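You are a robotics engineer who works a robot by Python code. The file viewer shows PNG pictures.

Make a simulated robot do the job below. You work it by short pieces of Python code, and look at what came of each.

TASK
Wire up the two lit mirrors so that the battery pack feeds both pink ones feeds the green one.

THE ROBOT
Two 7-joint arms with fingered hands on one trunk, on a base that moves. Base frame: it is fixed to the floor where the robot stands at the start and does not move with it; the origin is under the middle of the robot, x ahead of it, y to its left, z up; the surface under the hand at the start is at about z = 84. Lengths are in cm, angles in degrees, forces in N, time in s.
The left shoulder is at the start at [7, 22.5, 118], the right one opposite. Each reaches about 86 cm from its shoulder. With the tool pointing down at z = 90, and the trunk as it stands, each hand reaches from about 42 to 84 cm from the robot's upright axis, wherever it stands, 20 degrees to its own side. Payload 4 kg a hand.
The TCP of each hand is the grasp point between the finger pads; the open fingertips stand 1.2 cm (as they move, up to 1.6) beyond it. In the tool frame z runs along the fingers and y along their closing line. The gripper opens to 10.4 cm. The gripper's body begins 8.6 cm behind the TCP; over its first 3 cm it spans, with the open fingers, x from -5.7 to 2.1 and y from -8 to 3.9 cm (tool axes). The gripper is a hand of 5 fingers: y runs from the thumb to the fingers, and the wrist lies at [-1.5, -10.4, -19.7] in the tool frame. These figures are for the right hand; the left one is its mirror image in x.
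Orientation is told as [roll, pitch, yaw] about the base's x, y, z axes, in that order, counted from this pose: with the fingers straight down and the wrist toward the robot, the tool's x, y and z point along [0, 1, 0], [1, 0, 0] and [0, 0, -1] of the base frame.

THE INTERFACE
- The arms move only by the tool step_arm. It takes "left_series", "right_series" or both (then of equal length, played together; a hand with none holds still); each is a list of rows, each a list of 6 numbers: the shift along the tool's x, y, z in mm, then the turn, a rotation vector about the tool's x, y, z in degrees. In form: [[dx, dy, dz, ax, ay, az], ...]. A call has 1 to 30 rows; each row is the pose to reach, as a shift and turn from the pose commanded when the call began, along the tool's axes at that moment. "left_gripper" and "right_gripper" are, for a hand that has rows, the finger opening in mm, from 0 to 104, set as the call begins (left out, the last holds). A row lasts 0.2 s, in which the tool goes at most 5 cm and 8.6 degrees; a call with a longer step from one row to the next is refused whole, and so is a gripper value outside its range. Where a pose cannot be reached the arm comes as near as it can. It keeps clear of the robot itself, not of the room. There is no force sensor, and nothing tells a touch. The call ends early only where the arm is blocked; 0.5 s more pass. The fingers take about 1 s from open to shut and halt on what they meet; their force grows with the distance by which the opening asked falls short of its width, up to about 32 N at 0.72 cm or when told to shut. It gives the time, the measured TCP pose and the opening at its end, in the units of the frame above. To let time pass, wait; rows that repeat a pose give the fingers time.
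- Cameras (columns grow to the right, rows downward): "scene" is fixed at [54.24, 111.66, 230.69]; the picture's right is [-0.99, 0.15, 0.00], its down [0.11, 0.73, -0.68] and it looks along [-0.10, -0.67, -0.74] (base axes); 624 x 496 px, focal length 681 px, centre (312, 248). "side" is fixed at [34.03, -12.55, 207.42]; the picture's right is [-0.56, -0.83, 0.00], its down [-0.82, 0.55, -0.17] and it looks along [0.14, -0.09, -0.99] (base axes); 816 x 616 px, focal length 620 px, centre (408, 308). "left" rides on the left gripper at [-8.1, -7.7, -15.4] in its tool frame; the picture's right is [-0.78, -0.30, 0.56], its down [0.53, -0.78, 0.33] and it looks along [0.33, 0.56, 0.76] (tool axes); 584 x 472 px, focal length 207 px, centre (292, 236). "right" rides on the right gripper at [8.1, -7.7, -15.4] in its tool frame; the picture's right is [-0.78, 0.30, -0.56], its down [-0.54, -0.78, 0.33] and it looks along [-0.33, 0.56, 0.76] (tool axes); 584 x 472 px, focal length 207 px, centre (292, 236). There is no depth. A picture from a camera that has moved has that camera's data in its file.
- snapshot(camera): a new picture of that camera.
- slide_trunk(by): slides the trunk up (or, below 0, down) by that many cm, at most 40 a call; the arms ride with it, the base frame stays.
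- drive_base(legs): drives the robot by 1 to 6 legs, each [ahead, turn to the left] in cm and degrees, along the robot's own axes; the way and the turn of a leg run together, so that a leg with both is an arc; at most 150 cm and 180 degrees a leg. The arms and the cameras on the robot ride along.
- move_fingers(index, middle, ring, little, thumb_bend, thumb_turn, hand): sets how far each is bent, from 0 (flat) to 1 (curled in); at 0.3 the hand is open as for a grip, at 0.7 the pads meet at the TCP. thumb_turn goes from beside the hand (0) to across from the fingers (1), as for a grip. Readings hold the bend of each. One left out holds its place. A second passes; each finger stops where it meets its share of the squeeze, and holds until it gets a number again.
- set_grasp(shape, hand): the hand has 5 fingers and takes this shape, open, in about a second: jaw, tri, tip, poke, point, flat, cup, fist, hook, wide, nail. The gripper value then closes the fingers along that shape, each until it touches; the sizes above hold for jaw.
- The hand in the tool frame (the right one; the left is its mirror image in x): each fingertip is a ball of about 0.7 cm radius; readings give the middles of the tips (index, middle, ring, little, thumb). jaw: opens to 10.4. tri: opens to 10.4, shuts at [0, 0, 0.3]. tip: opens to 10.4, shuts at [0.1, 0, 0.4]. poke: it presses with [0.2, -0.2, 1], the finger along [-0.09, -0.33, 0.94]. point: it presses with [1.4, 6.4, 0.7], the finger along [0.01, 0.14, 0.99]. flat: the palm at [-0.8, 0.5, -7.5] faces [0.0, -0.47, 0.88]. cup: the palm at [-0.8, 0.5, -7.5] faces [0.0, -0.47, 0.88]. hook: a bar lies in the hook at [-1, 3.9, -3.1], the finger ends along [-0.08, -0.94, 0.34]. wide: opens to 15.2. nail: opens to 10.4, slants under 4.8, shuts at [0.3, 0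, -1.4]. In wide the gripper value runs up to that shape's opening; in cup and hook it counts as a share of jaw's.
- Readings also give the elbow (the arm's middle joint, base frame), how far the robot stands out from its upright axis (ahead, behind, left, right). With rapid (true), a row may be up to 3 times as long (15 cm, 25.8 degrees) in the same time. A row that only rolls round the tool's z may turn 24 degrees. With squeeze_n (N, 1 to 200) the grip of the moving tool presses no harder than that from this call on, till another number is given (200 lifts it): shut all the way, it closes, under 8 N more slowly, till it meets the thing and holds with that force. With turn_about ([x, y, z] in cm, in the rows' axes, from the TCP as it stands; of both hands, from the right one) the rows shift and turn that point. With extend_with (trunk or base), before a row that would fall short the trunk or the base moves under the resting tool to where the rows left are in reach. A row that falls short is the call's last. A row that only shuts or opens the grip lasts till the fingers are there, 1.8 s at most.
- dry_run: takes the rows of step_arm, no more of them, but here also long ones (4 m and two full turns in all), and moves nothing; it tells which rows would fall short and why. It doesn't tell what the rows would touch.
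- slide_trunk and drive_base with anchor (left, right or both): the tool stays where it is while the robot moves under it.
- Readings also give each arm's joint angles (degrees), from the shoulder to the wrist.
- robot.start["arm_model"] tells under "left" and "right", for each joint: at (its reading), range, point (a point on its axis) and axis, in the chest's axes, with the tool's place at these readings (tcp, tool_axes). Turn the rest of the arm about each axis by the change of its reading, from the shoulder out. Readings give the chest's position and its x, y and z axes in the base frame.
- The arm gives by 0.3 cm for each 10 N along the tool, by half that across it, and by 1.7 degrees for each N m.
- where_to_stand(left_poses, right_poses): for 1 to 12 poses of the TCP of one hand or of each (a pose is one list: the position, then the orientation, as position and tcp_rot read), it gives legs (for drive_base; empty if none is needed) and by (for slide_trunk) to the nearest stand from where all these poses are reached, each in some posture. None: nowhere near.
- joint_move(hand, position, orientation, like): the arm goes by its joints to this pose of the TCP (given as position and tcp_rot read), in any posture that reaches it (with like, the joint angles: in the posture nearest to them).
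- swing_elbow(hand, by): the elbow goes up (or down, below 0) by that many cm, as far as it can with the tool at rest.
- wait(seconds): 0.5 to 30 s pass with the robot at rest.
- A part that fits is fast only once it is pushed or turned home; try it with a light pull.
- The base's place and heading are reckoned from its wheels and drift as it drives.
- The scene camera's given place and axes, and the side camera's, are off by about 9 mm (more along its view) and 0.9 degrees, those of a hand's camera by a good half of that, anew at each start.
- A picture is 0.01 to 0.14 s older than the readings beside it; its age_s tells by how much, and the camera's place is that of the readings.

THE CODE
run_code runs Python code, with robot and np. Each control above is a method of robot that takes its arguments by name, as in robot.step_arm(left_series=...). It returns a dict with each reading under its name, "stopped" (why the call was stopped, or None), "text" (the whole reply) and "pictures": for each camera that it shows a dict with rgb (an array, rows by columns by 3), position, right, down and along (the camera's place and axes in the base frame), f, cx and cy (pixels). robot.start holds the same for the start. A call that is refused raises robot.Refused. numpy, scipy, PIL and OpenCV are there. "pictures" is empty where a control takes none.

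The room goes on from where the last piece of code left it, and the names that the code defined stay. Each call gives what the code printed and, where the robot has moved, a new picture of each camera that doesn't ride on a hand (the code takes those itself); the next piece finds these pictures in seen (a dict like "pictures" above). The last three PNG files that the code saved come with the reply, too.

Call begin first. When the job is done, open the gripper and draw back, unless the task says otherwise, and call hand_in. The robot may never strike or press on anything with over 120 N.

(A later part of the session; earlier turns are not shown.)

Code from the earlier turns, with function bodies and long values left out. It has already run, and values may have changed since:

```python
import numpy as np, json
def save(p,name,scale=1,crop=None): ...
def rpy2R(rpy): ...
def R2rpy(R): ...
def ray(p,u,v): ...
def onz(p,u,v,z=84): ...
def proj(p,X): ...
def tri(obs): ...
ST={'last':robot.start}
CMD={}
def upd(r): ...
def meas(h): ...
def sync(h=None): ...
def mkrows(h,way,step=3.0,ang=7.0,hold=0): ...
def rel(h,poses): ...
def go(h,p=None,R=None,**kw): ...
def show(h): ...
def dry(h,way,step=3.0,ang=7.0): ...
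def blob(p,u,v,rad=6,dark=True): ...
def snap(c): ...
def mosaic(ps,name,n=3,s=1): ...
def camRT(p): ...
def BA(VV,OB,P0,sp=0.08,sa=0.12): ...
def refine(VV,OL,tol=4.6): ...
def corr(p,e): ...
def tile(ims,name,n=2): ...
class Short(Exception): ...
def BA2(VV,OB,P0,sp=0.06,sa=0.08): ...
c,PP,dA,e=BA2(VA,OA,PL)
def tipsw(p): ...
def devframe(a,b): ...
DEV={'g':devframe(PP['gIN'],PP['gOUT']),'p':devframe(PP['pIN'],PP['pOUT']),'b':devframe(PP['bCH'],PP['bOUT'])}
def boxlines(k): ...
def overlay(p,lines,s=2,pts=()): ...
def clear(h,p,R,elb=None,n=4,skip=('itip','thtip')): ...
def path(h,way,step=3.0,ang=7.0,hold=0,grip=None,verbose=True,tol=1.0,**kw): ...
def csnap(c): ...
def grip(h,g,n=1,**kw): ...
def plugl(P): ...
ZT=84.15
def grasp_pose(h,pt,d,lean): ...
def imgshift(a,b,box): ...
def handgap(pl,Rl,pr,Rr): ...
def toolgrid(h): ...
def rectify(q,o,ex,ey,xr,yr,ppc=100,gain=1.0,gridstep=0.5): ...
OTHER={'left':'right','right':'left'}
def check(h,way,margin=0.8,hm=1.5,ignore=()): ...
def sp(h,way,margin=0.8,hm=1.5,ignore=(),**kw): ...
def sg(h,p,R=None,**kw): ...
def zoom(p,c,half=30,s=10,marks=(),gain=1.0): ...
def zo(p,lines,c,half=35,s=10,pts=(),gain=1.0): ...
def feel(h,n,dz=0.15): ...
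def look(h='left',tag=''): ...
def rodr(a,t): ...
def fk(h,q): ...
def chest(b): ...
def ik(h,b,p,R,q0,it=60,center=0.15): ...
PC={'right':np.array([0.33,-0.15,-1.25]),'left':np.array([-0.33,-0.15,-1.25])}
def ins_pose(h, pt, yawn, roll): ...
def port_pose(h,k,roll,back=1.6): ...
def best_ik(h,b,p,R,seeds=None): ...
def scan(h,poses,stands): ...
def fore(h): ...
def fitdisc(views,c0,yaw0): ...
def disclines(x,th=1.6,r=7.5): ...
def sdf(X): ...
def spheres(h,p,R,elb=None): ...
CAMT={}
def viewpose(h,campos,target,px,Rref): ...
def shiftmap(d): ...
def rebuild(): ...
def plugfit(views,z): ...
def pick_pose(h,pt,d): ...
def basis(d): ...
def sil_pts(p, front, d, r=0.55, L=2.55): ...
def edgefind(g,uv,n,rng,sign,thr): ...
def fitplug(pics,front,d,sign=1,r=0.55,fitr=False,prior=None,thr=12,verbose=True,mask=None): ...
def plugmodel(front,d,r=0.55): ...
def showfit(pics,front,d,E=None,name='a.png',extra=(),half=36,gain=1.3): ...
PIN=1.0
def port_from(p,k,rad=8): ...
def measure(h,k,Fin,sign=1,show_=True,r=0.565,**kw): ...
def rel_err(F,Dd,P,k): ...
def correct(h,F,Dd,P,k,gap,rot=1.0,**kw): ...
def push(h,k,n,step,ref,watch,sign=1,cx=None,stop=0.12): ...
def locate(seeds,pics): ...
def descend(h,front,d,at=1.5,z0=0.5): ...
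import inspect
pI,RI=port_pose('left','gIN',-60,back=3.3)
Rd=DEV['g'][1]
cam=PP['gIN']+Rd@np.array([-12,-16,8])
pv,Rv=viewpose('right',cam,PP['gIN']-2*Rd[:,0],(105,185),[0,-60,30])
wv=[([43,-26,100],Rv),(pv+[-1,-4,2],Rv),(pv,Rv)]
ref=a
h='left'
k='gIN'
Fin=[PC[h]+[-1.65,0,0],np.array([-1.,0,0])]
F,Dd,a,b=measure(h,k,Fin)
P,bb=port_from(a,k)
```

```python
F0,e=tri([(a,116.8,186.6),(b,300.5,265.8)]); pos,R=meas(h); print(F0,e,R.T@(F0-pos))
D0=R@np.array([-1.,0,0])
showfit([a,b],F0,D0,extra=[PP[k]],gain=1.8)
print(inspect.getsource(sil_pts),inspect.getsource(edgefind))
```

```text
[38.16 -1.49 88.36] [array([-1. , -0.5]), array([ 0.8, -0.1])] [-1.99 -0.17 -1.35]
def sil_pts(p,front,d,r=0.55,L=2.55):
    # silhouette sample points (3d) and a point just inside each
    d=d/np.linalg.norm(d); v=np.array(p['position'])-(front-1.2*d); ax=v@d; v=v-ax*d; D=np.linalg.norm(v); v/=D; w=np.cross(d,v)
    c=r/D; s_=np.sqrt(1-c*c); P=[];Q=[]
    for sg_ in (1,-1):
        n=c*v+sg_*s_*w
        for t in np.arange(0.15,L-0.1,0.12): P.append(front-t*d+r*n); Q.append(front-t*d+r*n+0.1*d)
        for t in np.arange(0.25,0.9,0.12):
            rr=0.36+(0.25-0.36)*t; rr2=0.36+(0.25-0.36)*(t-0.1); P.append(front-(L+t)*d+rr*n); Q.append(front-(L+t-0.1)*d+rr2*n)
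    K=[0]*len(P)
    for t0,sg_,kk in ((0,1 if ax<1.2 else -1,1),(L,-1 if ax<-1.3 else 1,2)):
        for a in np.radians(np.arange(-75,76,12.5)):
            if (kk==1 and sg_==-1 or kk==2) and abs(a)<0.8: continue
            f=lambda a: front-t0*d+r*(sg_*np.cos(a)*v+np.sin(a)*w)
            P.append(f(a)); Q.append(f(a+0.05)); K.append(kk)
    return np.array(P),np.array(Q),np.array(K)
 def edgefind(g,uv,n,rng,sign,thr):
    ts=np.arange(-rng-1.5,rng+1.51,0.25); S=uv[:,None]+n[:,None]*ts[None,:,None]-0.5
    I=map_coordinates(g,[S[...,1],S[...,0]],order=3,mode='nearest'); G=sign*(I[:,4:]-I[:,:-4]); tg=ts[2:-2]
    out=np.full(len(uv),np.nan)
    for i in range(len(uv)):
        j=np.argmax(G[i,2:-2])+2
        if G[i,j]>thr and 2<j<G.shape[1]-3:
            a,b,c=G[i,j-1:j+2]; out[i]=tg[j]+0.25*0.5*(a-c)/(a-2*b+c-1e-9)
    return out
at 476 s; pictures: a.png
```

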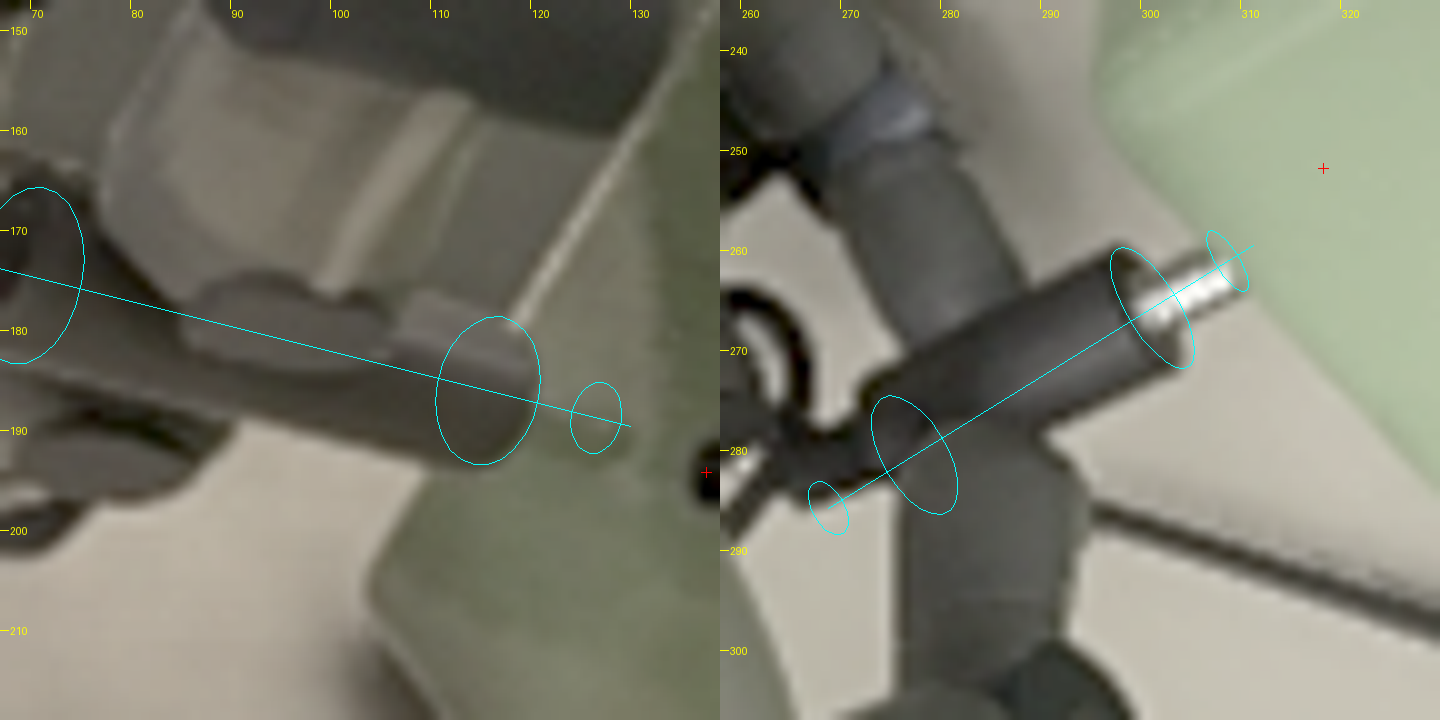

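```python
E0,e=tri([(a,53.5,172.0),(b,265.5,282.2)]); print(E0,e,np.linalg.norm(E0-F0))
D0=(F0-E0)/np.linalg.norm(F0-E0); print(D0,R.T@D0)
def mk(F,D):
    def mask(p,X):
        t=(F-X)@D; up=(X-(F-t[:,None]*D))[:,2]
        if np.linalg.norm(np.array(p['position'])-(meas('left')[0]+meas('left')[1]@CAMT['left'][0]))<2:
            return (t<1.0)|(t>2.15)
        return (t<0.05)|((up<0)&(t<1.25))
    return mask
F,Dd,E=fitplug([a,b],F0,D0,r=0.565,mask=mk(F0,D0),prior=0.2)
showfit([a,b],F,Dd,E,extra=[PP[k]],gain=1.8); rel_err(F,Dd,P,k); print(R.T@(F-pos),R.T@Dd)
```

```text
[34.83 -1.9  88.24] [array([-5. , -3.3]), array([ 2.8, -0.8])] 3.3560487485281563
[0.99 0.12 0.04] [-0.99 -0.08  0.07]
front [38.19 -1.53 88.27] yaw 4.7 pitch -3.2 r 0.565 n [22, 38] med px 0.16
tip rel port (axial,left,up) [-0.77 -0.19  0.07] yaw err -7.6 pitch -3.2
[-2.   -0.11 -1.27] [-0.99 -0.02  0.15]
at 476 s; pictures: a.png
```

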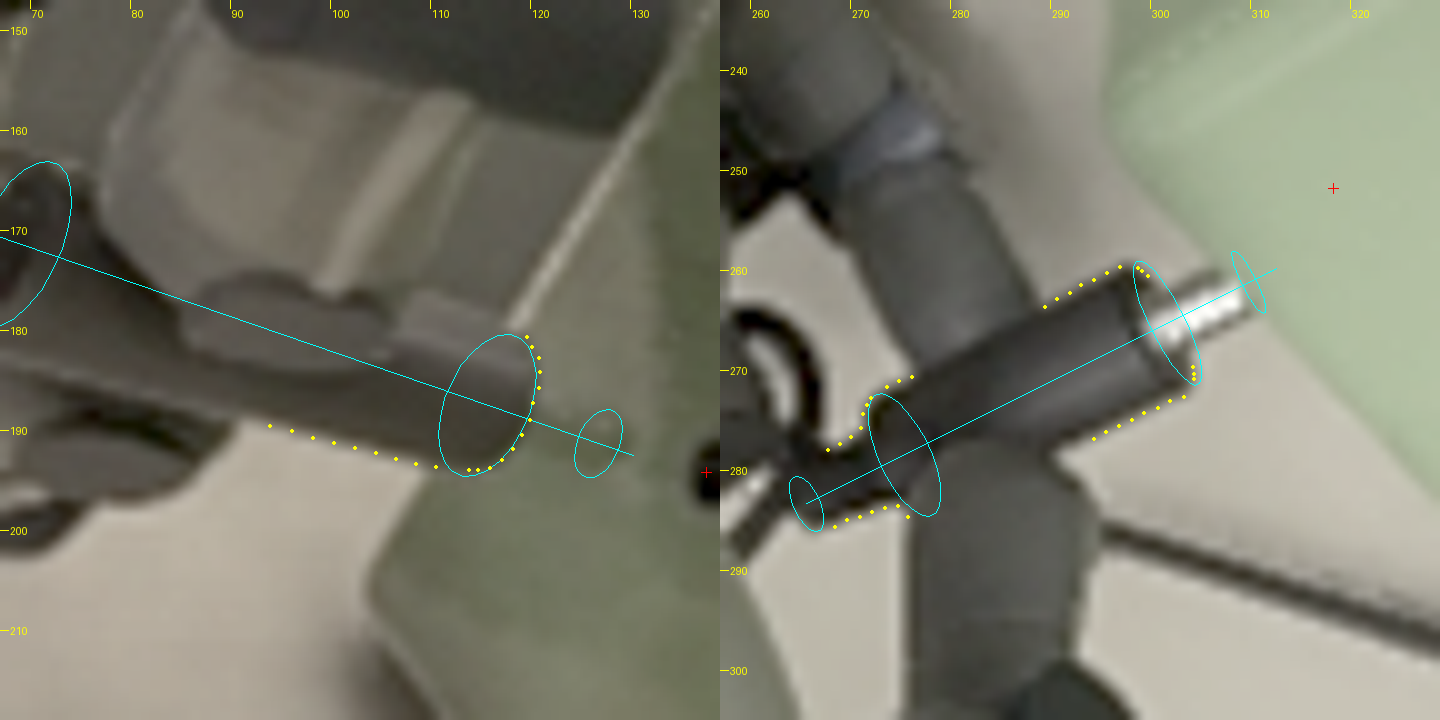

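```python
def corrected(h,F,Dd,P,k,gap,rot=1.0):
    n=DEV[k[0]][1][:,0]; ax=np.cross(Dd,n); s=np.linalg.norm(ax); Q=rodr(ax/s,rot*np.arcsin(s)) if s>1e-6 else np.eye(3)
    tip=F+PIN*Dd; pos,_=meas(h); newpos=(P-gap*n)+Q@(pos-tip)
    return CMD[h][0]+(newpos-pos),Q@CMD[h][1]
Fin=[R.T@(F-pos),R.T@Dd]
for gap in (0.6,-1.0,-1.3):
    p_,R_=corrected(h,F,Dd,P,k,gap); print(gap,p_,R2rpy(R_),clear(h,p_,R_,n=5))
correct(h,F,Dd,P,k,0.6)
pos,R=meas(h)
F,Dd,a,b=measure(h,k,Fin,mask=mk(pos+R@Fin[0],R@Fin[1]),prior=0.2)
P,bb=port_from(a,k); print(P,bb,Fin); rel_err(F,Dd,P,k)
```

```text
0.6 [36.93 -2.89 87.29] [ -6.43  60.06 104.33] [(0.5, 'table', 'i2'), (2.4, 'gbox', 'i2'), (3.6, 'gdisc', 'cam'), (3.7, 'bbox', 'palmI'), (8.2, 'gstem', 'th2')]
-1.0 [38.49 -2.55 87.29] [ -6.43  60.06 104.33] [(0.5, 'table', 'i2'), (0.8, 'gbox', 'i2'), (2.8, 'bbox', 'palm2'), (3.0, 'gdisc', 'cam'), (6.7, 'gstem', 'th2')]
-1.3 [38.79 -2.48 87.29] [ -6.43  60.06 104.33] [(0.5, 'gbox', 'i2'), (0.5, 'table', 'i2'), (2.6, 'bbox', 'palm2'), (3.0, 'gdisc', 'cam'), (6.4, 'gstem', 'th2')]
left p [36.99 -2.8  87.17] rpy [-6.4, 60.3, 104.2] err [ 0.06  0.09 -0.12] 0.3 open 0.57 elb [7.31, 27.76, 106.26] q [48.3, 27.4, -62.5, 84.9, 61.4, -68.9, 152.0] t 477.4
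front [38.31 -1.34 88.1 ] yaw 14.1 pitch 3.3 r 0.565 n [11, 35] med px 0.09
[39.89 -1.1  88.13] [138.58 194.49] [array([-1.79, -0.27, -1.22]), array([-1.  , -0.05,  0.08])]
tip rel port (axial,left,up) [-0.6   0.14  0.03] yaw err 1.8 pitch 3.3
at 477 s; pictures: scene, side, a.png
```

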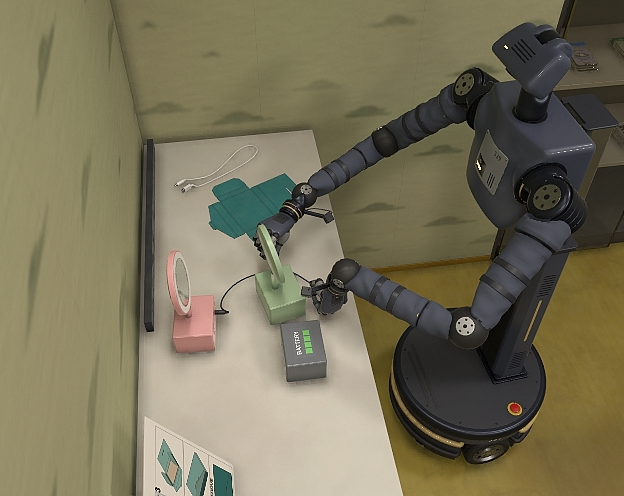

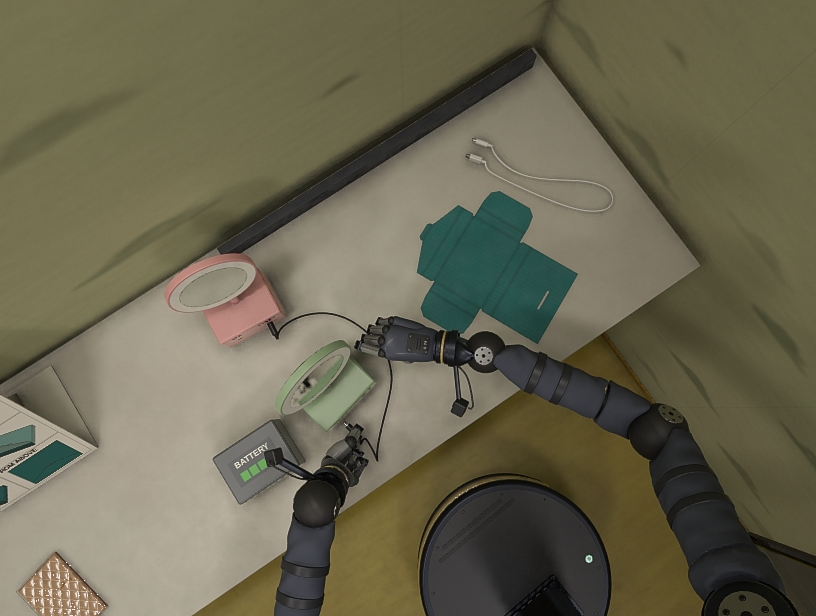

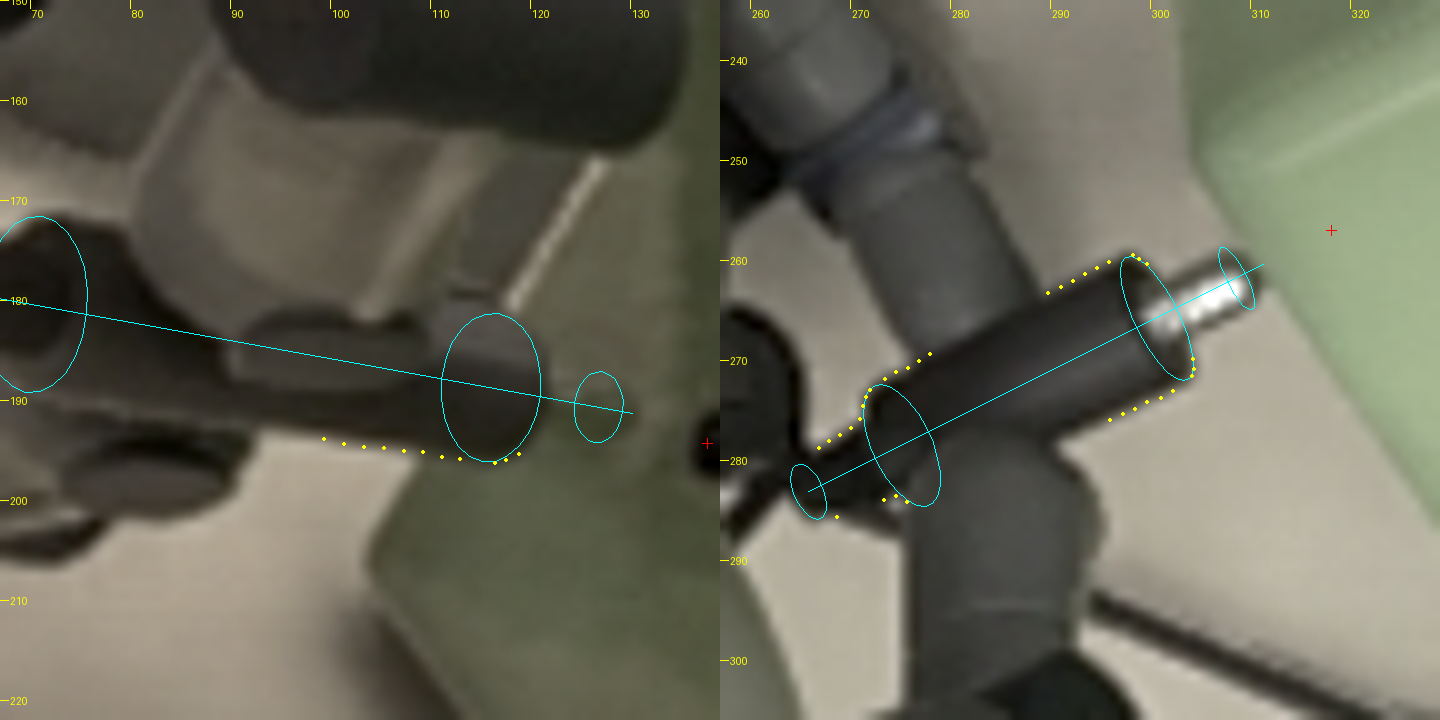

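```python
def boxlines(kd,w=6.0,dep=10.0,z0=None,z1=None,inset=0):
    o,Rd=DEV[kd]; z0=ZT-o[2] if z0 is None else z0; z1=ZT+7.4-o[2] if z1 is None else z1
    c=lambda x,y,z:o+Rd@np.array([x,y,z])
    L=[np.array([c(0,w,z),c(0,-w,z),c(dep,-w,z),c(dep,w,z),c(0,w,z)]) for z in (z0,z1)]
    L+=[np.array([c(x,y,z0),c(x,y,z1)]) for x in (0,dep) for y in (w,-w)]
    return L
ia=overlay(a,boxlines('g')+plugmodel(F,Dd),4,[PP['gIN'],PP['gOUT']]).crop((200,450,1300,1350)); ib=overlay(b,boxlines('g')+plugmodel(F,Dd),4,[PP['gIN']]).crop((1000,450,2100,1350))
ia.save('a.png'); ib.save('b.png')
```

```text
at 477 s; pictures: a.png, b.png
```

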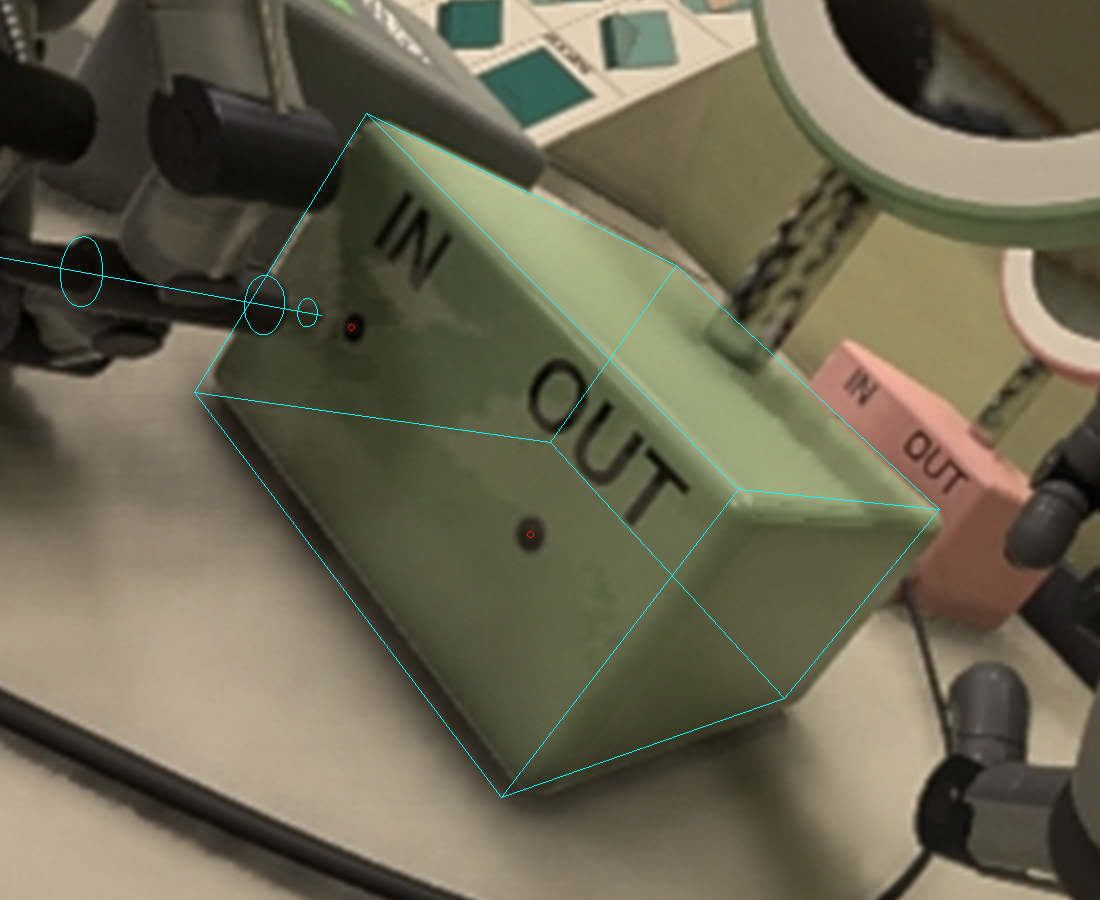

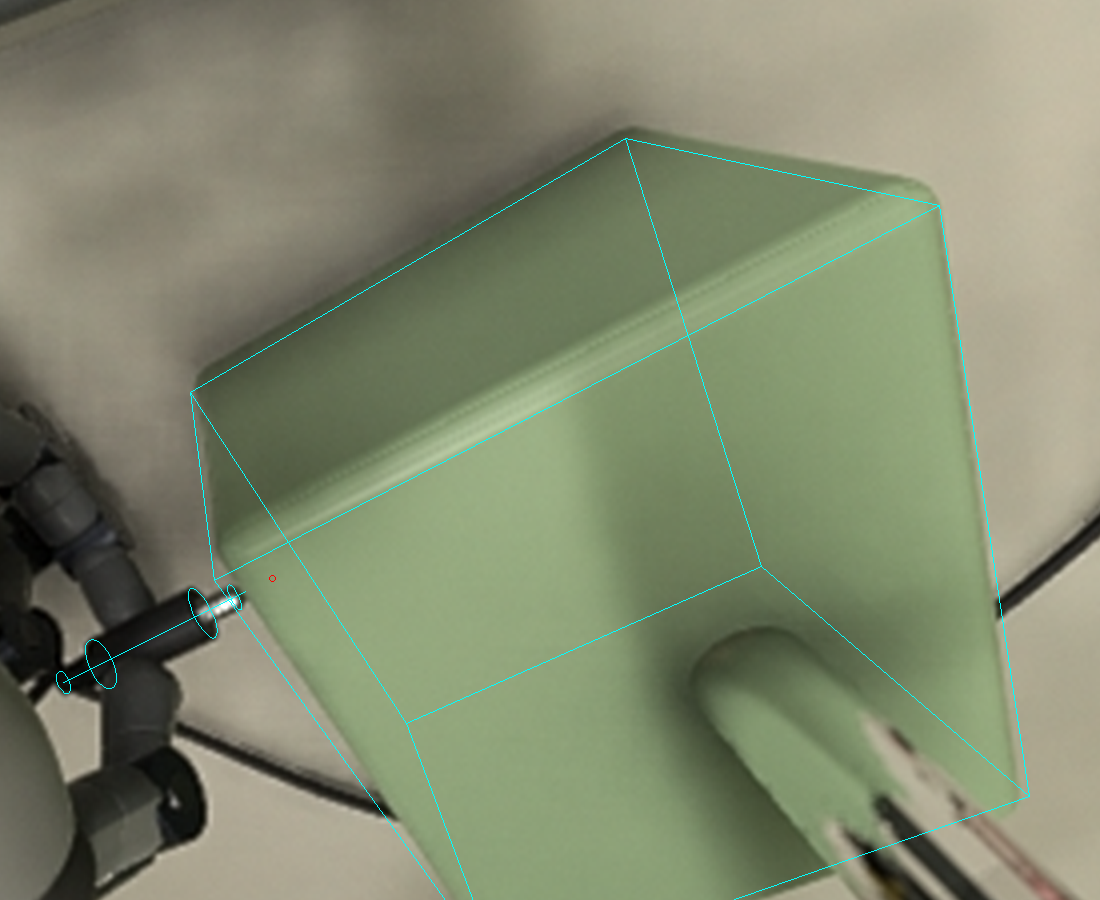

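```python
grip(h,0,squeeze_n=12)
Fm=[np.array([-1.88,-0.2,-1.24]),np.array([-0.993,-0.035,0.11])]; Fm[1]/=np.linalg.norm(Fm[1])
pos,R=meas(h); F,Dd=pos+R@Fm[0],R@Fm[1]; rel_err(F,Dd,P,k)
correct(h,F,Dd,P,k,0.3,rot=0.7)
pos,R=meas(h); Fin=[Fm[0].copy(),Fm[1].copy()]
F,Dd,a,b=measure(h,k,Fin,mask=mk(pos+R@Fin[0],R@Fin[1]),prior=0.2,thr=7)
P,bb=port_from(a,k,rad=6); print(P,bb,Fin); rel_err(F,Dd,P,k)
```

```text
0 open 0.46 idx [-0.49, 0.92, -1.34] th [-0.28, -1.34, -1.59] mid [0.79, -0.2, -5.82] [0.75, 1.0, 1.0, 1.0, 0.5, 1.0]
tip rel port (axial,left,up) [-0.52  0.17 -0.03] yaw err 1.0 pitch 1.8
left p [37.14 -3.03 87.31] rpy [-4.2, 60.3, 105.7] err [ 0.   -0.04 -0.07] 0.3 open 0.45 elb [7.44, 27.44, 106.57] q [49.0, 26.7, -62.1, 83.5, 63.0, -69.8, 150.7] t 478.6
front [38.53 -1.59 88.43] yaw 11.2 pitch 1.5 r 0.565 n [14, 26] med px 0.21
[39.89 -1.09 88.14] [138.52 194.29] [array([-1.82, -0.48, -1.3 ]), array([-0.99, -0.06,  0.13])]
tip rel port (axial,left,up) [-0.44 -0.23  0.32] yaw err -1.1 pitch 1.5
at 479 s; pictures: scene, side, a.png
```

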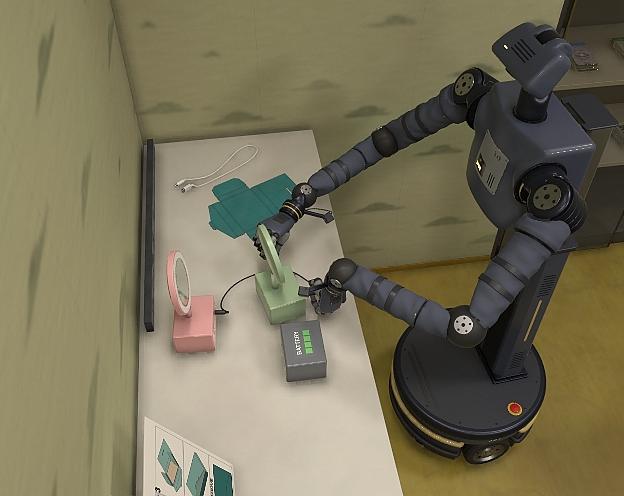

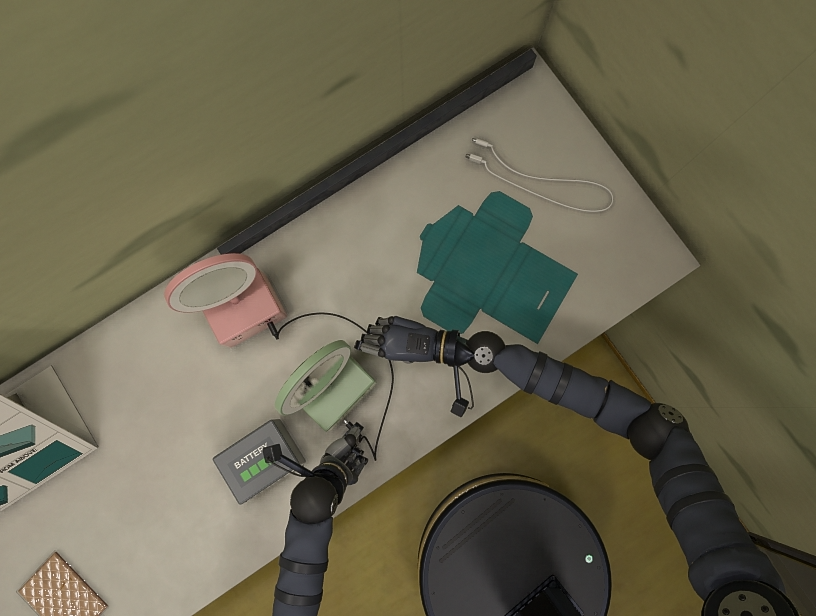

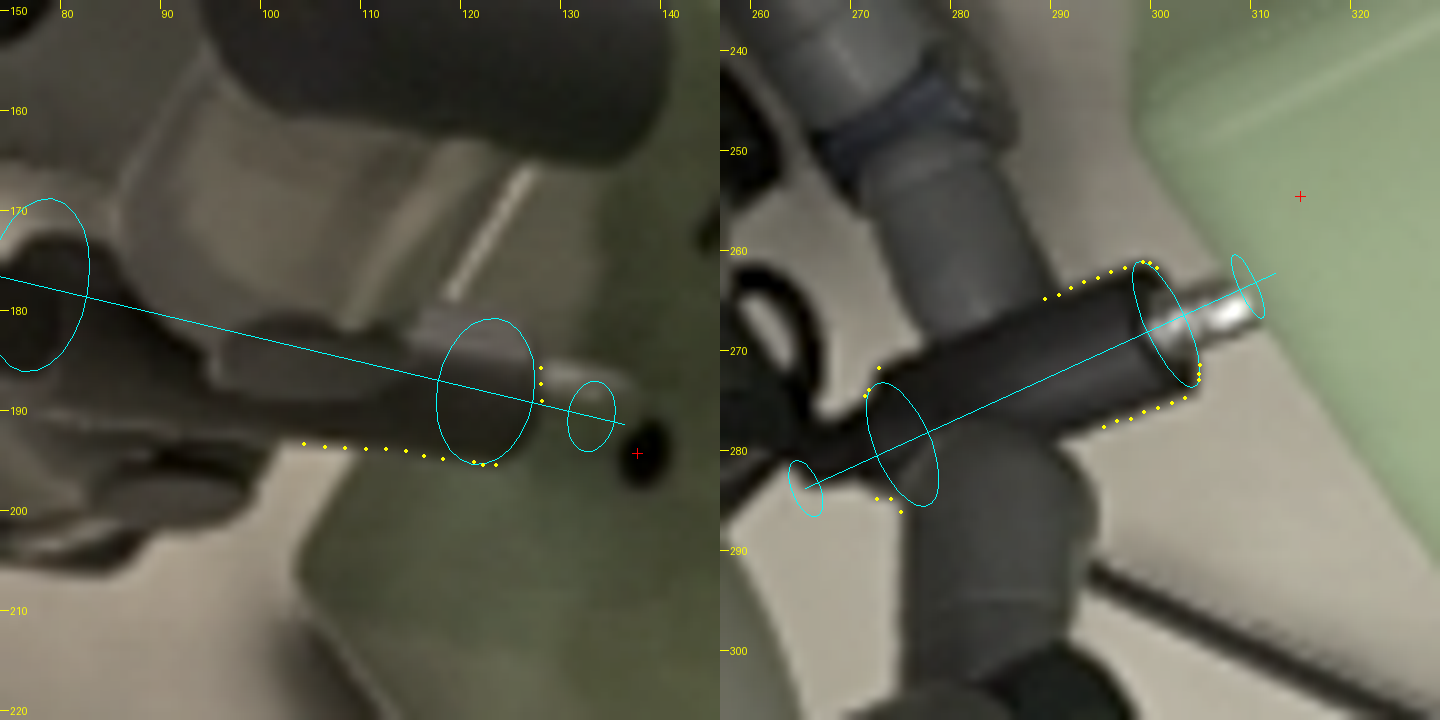

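```python
tile([zoom(a,(112,186),36,10,gain=2.2),zoom(b,(287,272),36,10,gain=2.2)],'b.png')
pos,R=meas(h)
F0,e=tri([(a,122.5,188.0),(b,301.5,267.3)]); print(F0,e)
T0,e=tri([(a,137.5,188.7),(b,311.5,264.3)]); print(T0,e)
best=[]
for dy in (-0.15,-0.08,0):
  for dz in (0.1,0.18,0.26):
    D0=R@np.array([-1,dy,dz]); D0/=np.linalg.norm(D0)
    F,Dd,E=fitplug([a,b],F0,D0,r=0.565,mask=mk(F0,D0),prior=0.2,thr=7); print('   ',R.T@(F-pos),R.T@Dd); best.append((F,Dd,E))
```

```text
[38.52 -1.58 88.44] [array([-0.1, -0. ]), array([0.1, 0. ])]
[39.44 -1.38 88.7 ] [array([-0.5, -0.2]), array([0.4, 0. ])]
front [38.58 -1.59 88.48] yaw 10.5 pitch 6.6 r 0.565 n [19, 37] med px 0.13
    [-1.88 -0.52 -1.31] [-0.99 -0.14  0.09]
front [38.58 -1.59 88.48] yaw 10.7 pitch 7.0 r 0.565 n [20, 36] med px 0.14
    [-1.88 -0.52 -1.31] [-0.99 -0.15  0.09]
front [38.58 -1.59 88.48] yaw 10.8 pitch 7.1 r 0.565 n [20, 37] med px 0.14
    [-1.88 -0.52 -1.31] [-0.99 -0.15  0.09]
front [38.58 -1.59 88.48] yaw 10.5 pitch 6.6 r 0.565 n [19, 37] med px 0.13
    [-1.88 -0.52 -1.31] [-0.99 -0.14  0.09]
front [38.58 -1.59 88.48] yaw 10.9 pitch 7.3 r 0.565 n [20, 37] med px 0.13
    [-1.88 -0.53 -1.31] [-0.98 -0.15  0.08]
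front [38.58 -1.59 88.48] yaw 10.7 pitch 7.0 r 0.565 n [20, 37] med px 0.14
    [-1.88 -0.52 -1.31] [-0.99 -0.15  0.09]
front [38.58 -1.59 88.48] yaw 11.0 pitch 7.5 r 0.565 n [20, 37] med px 0.14
    [-1.88 -0.53 -1.31] [-0.98 -0.15  0.08]
front [38.58 -1.59 88.48] yaw 10.4 pitch 6.4 r 0.565 n [18, 35] med px 0.15
    [-1.87 -0.52 -1.31] [-0.99 -0.14  0.1 ]
front [38.49 -1.62 88.45] yaw -18.4 pitch 9.2 r 0.565 n [4, 15] med px 0.41
    [-1.78 -0.5  -1.3 ] [-0.79 -0.41  0.46]
at 479 s; pictures: b.png
```

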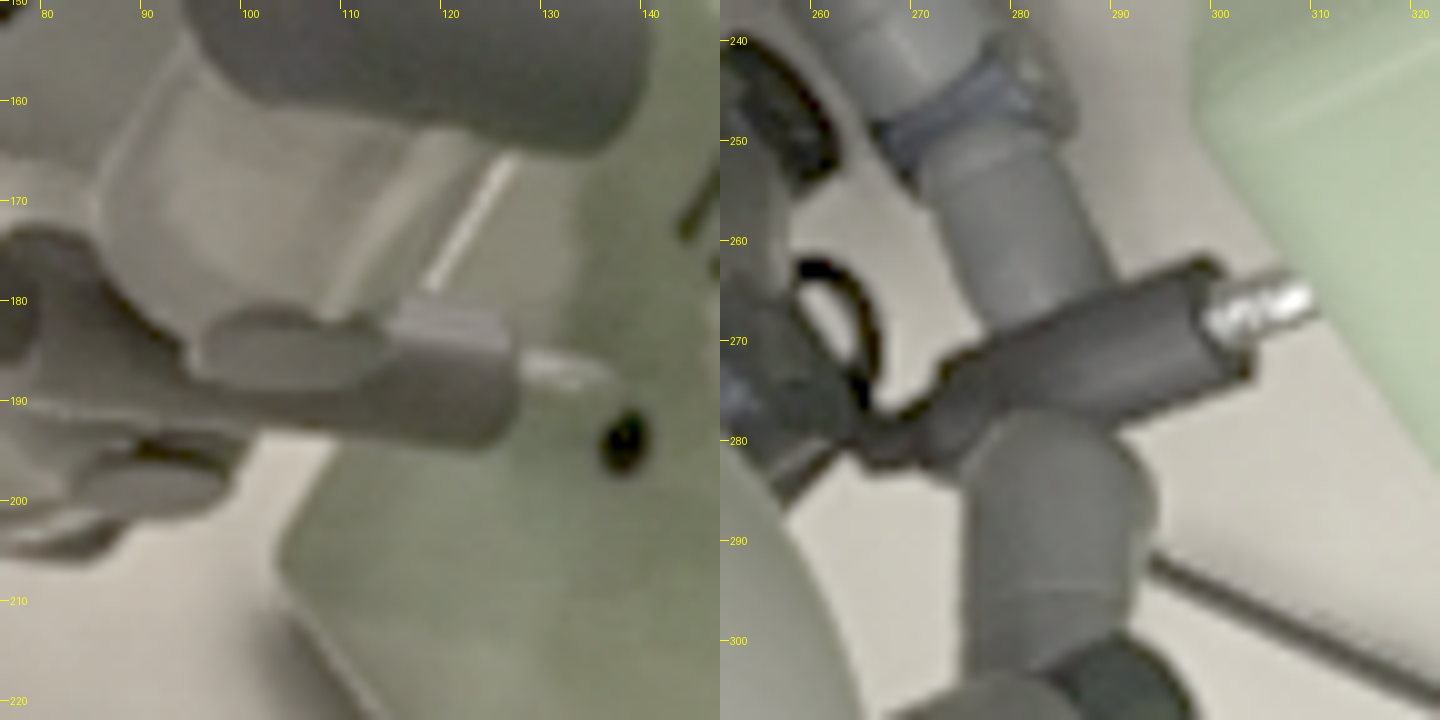

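```python
F,Dd,E=best[1]; Fin=[R.T@(F-pos),R.T@Dd]; rel_err(F,Dd,P,k)
for gap in (0.4,-1.0,-1.3):
    p_,R_=corrected(h,F,Dd,P,k,gap); print(gap,p_,R2rpy(R_),clear(h,p_,R_,n=5))
print(clear(h,pos,R,n=3))
```

```text
tip rel port (axial,left,up) [-0.39 -0.24  0.47] yaw err -1.6 pitch 7.0
0.4 [36.99 -2.85 87.26] [  9.67  58.75 119.14] [(0.5, 'table', 'i2'), (1.6, 'gbox', 'th2'), (3.3, 'gdisc', 'cam'), (3.4, 'bbox', 'palm2'), (7.5, 'gstem', 'th2')]
-1.0 [38.36 -2.55 87.26] [  9.67  58.75 119.14] [(0.4, 'gbox', 'th2'), (0.5, 'table', 'i2'), (2.5, 'bbox', 'palm2'), (3.2, 'gdisc', 'cam'), (6.1, 'gstem', 'th2')]
-1.3 [38.65 -2.48 87.26] [  9.67  58.75 119.14] [(0.1, 'gbox', 'th2'), (0.5, 'table', 'i2'), (2.3, 'bbox', 'palm2'), (3.2, 'gdisc', 'cam'), (5.9, 'gstem', 'th2')]
[(0.5, 'table', 'i2'), (2.2, 'gbox', 'th2'), (3.2, 'gdisc', 'cam')]
at 479 s; pictures: none, as the robot has not moved
```

```python
correct(h,F,Dd,P,k,0.4,rot=0.7)
pos,R=meas(h)
F,Dd,a,b=measure(h,k,Fin,mask=mk(pos+R@Fin[0],R@Fin[1]),prior=0.2,thr=7)
print(Fin); rel_err(F,Dd,P,k); print(blob(a,*(proj(a,PP['gOUT'])-0.5)),blob(ref,*(proj(a,PP['gOUT'])-0.5)),port_from(a,k,rad=5))
```

```text
left p [36.97 -2.95 87.16] rpy [5.6, 59.4, 115.4] err [-0.04 -0.13  0.01] 0.3 open 0.45 elb [8.21, 27.03, 106.54] q [49.6, 25.5, -61.2, 80.1, 66.9, -72.6, 150.2] t 479.7
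front [38.61 -1.27 87.95] yaw 15.4 pitch 1.6 r 0.565 n [25, 38] med px 0.12
[array([-2.08, -0.26, -1.32]), array([-0.99, -0.11,  0.04])]
tip rel port (axial,left,up) [-0.29  0.15 -0.16] yaw err 3.0 pitch 1.6
[181.97 245.78] [181.96 245.84] (array([39.89, -1.1 , 88.13]), array([138.68, 194.43]))
at 480 s; pictures: scene, side, a.png
```

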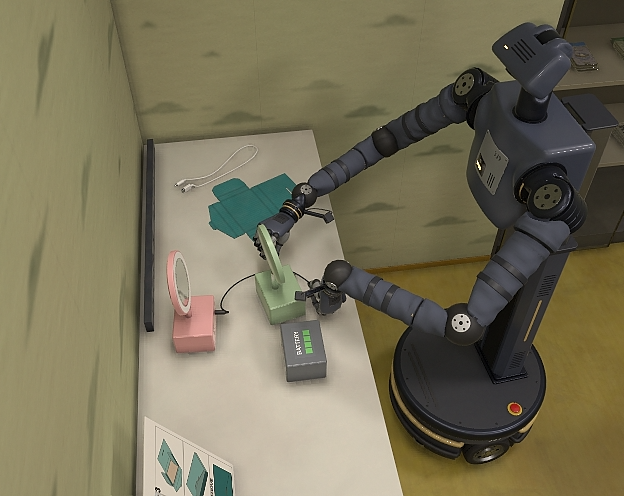

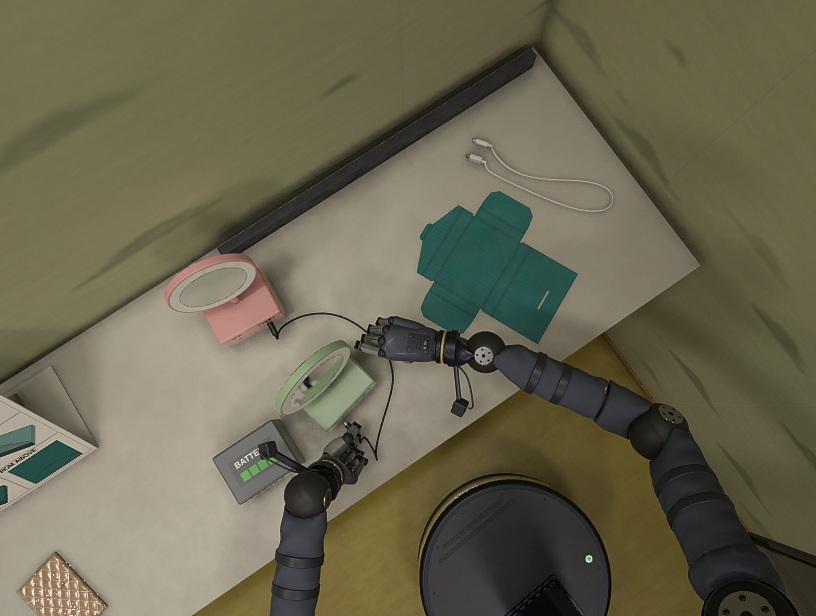

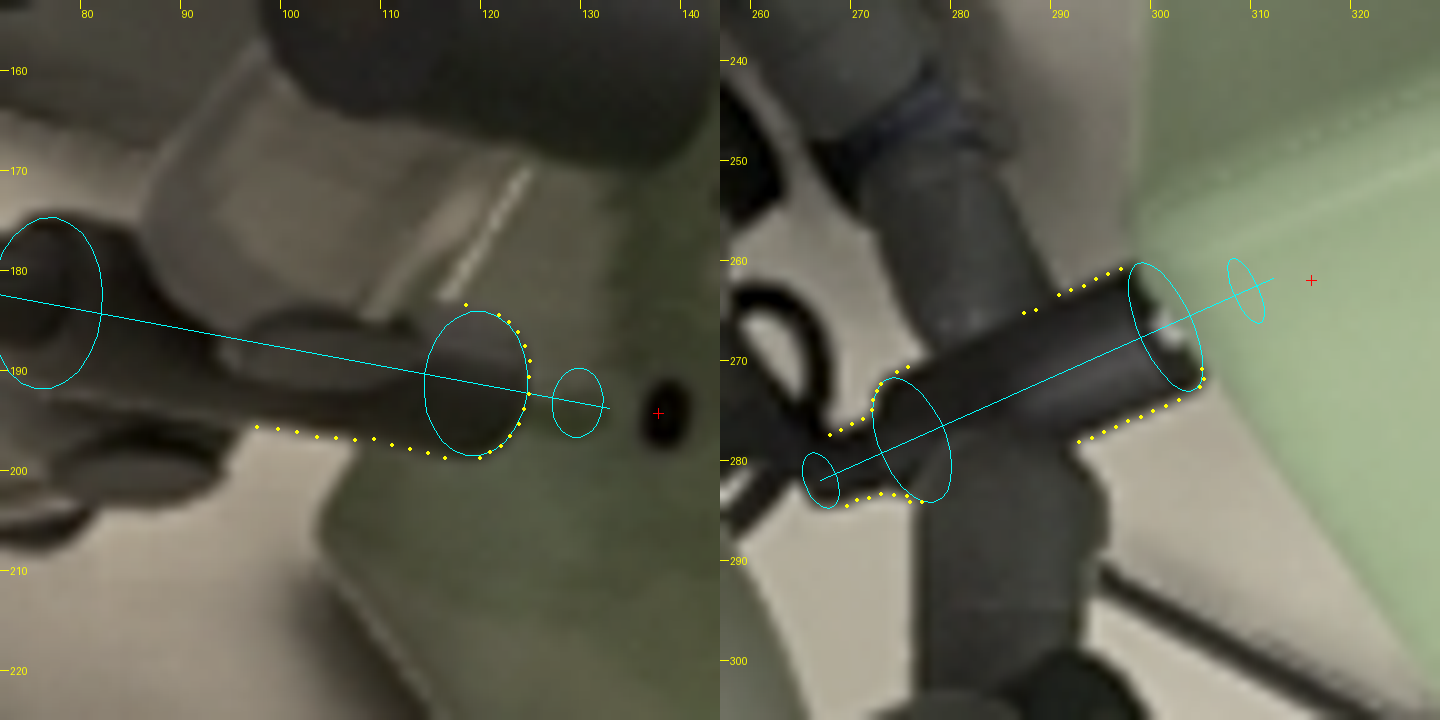

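```python
go(h,CMD[h][0]+Rd@np.array([0,-0.05,0.05]),hold=1)
ref=csnap('right')
def push2(h,k,n,step,ref,watch,stop=1.7,gain=1.8,half=30):
    o=OTHER[h]; nn=DEV[k[0]][1][:,0]; ims=[];ims2=[]; b0=blob(ref,*(proj(ref,PP[watch])-0.5),rad=8)
    for i in range(n):
        go(h,CMD[h][0]+step*nn,hold=1,verbose=False)
        a=csnap(o); b=csnap(h); pos,R=meas(h)
        mv=blob(a,*b0,rad=8)-b0
        print(i,'cmd',DEV[k[0]][1].T@(CMD[h][0]-P),'lag',DEV[k[0]][1].T@(pos-CMD[h][0]),'open',ST['last'][h+'_opening'],'dev px',mv,'idx',b['tips'][0],'th',b['tips'][4])
        ims.append(zoom(a,proj(a,P-1.2*nn),half,6,gain=gain,marks=[proj(a,P)])); ims2.append(zoom(b,(299,266) if h=='right' else (285,272),half,6,gain=gain))
        if np.linalg.norm(mv)>stop: print('device moved'); break
    tile(ims+ims2,'a.png',len(ims)); return a,b
a,b=push2(h,k,4,0.2,ref,'gOUT')
```

```text
left p [37.03 -2.86 87.05] rpy [5.5, 59.6, 115.3] err [ 0.01  0.01 -0.15] 0.4 open 0.45 elb [8.08, 27.03, 106.51] q [49.7, 25.5, -61.2, 80.2, 66.9, -72.7, 150.2] t 480.2
0 cmd [-2.98 -1.13 -0.93] lag [ 0.07  0.02 -0.03] open 0.45 dev px [-0.02 -0.16] idx [-0.49, 0.92, -1.34] th [-0.3, -1.32, -1.53]
1 cmd [-2.78 -1.13 -0.93] lag [ 0.   -0.02  0.01] open 0.45 dev px [-0.01 -0.13] idx [-0.49, 0.92, -1.34] th [-0.3, -1.32, -1.53]
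2 cmd [-2.58 -1.13 -0.93] lag [-0.07 -0.15 -0.01] open 0.45 dev px [0.14 0.1 ] idx [-0.49, 0.92, -1.34] th [-0.3, -1.32, -1.53]
3 cmd [-2.38 -1.13 -0.93] lag [-0.03 -0.11 -0.06] open 0.44 dev px [0.26 0.29] idx [-0.49, 0.92, -1.34] th [-0.36, -1.23, -1.55]
at 482 s; pictures: scene, side, a.png
```

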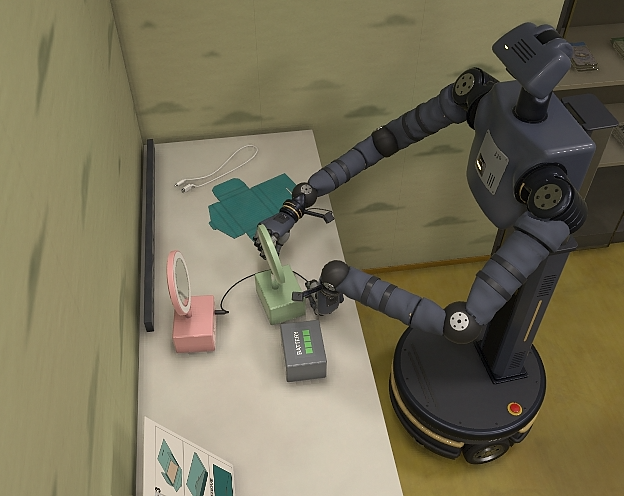

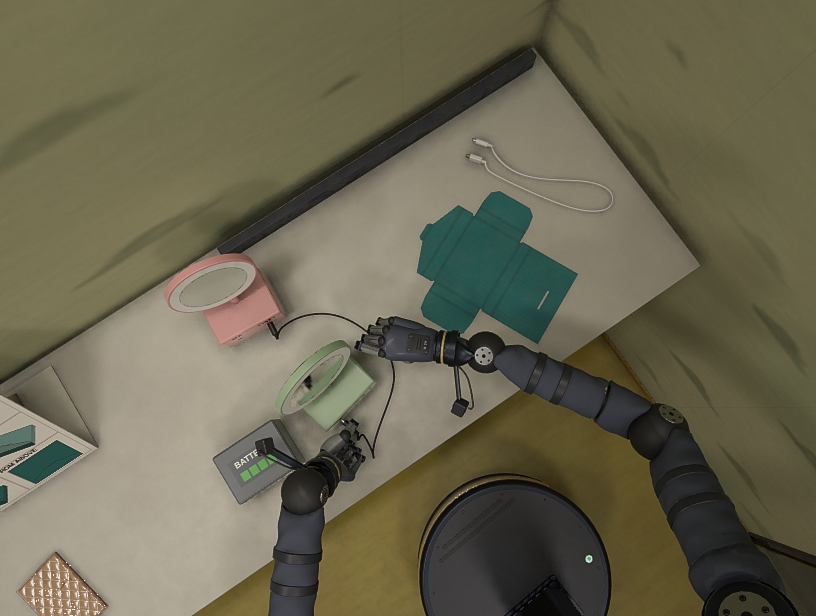

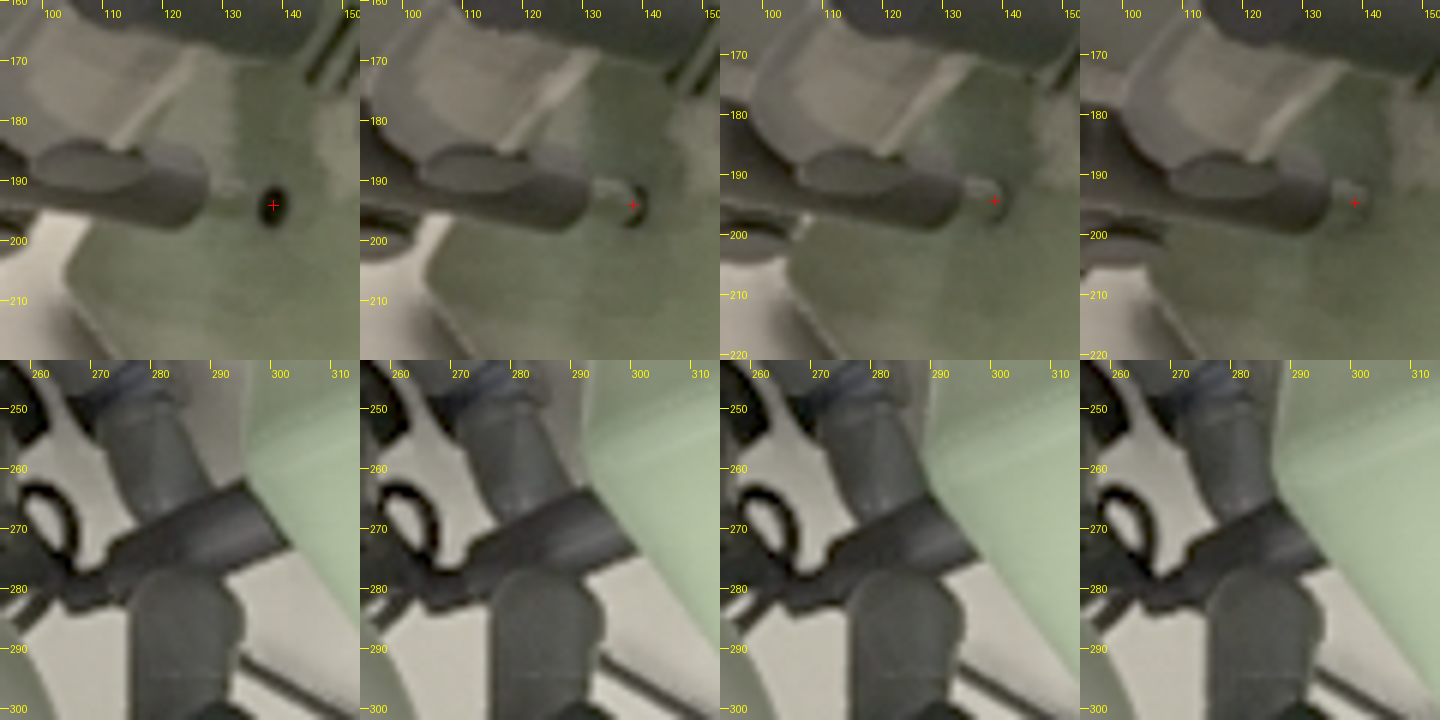

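```python
a,b=push2(h,k,4,0.18,ref,'gOUT')
```

```text
0 cmd [-2.2  -1.13 -0.93] lag [-0.17 -0.18 -0.16] open 0.44 dev px [0.32 0.31] idx [-0.49, 0.92, -1.34] th [-0.36, -1.23, -1.55]
1 cmd [-2.02 -1.13 -0.93] lag [-0.33  0.03 -0.26] open 0.47 dev px [0.47 0.59] idx [-0.92, 0.78, -1.29] th [-0.43, -1.32, -1.55]
2 cmd [-1.84 -1.13 -0.93] lag [-0.38 -0.07 -0.09] open 0.48 dev px [0.43 0.49] idx [-0.67, 0.74, -1.3] th [-0.29, -1.31, -1.62]
3 cmd [-1.66 -1.13 -0.93] lag [-0.43 -0.08 -0.11] open 0.48 dev px [0.77 0.74] idx [-0.67, 0.74, -1.3] th [-0.29, -1.31, -1.62]
at 485 s; pictures: scene, side, a.png
```

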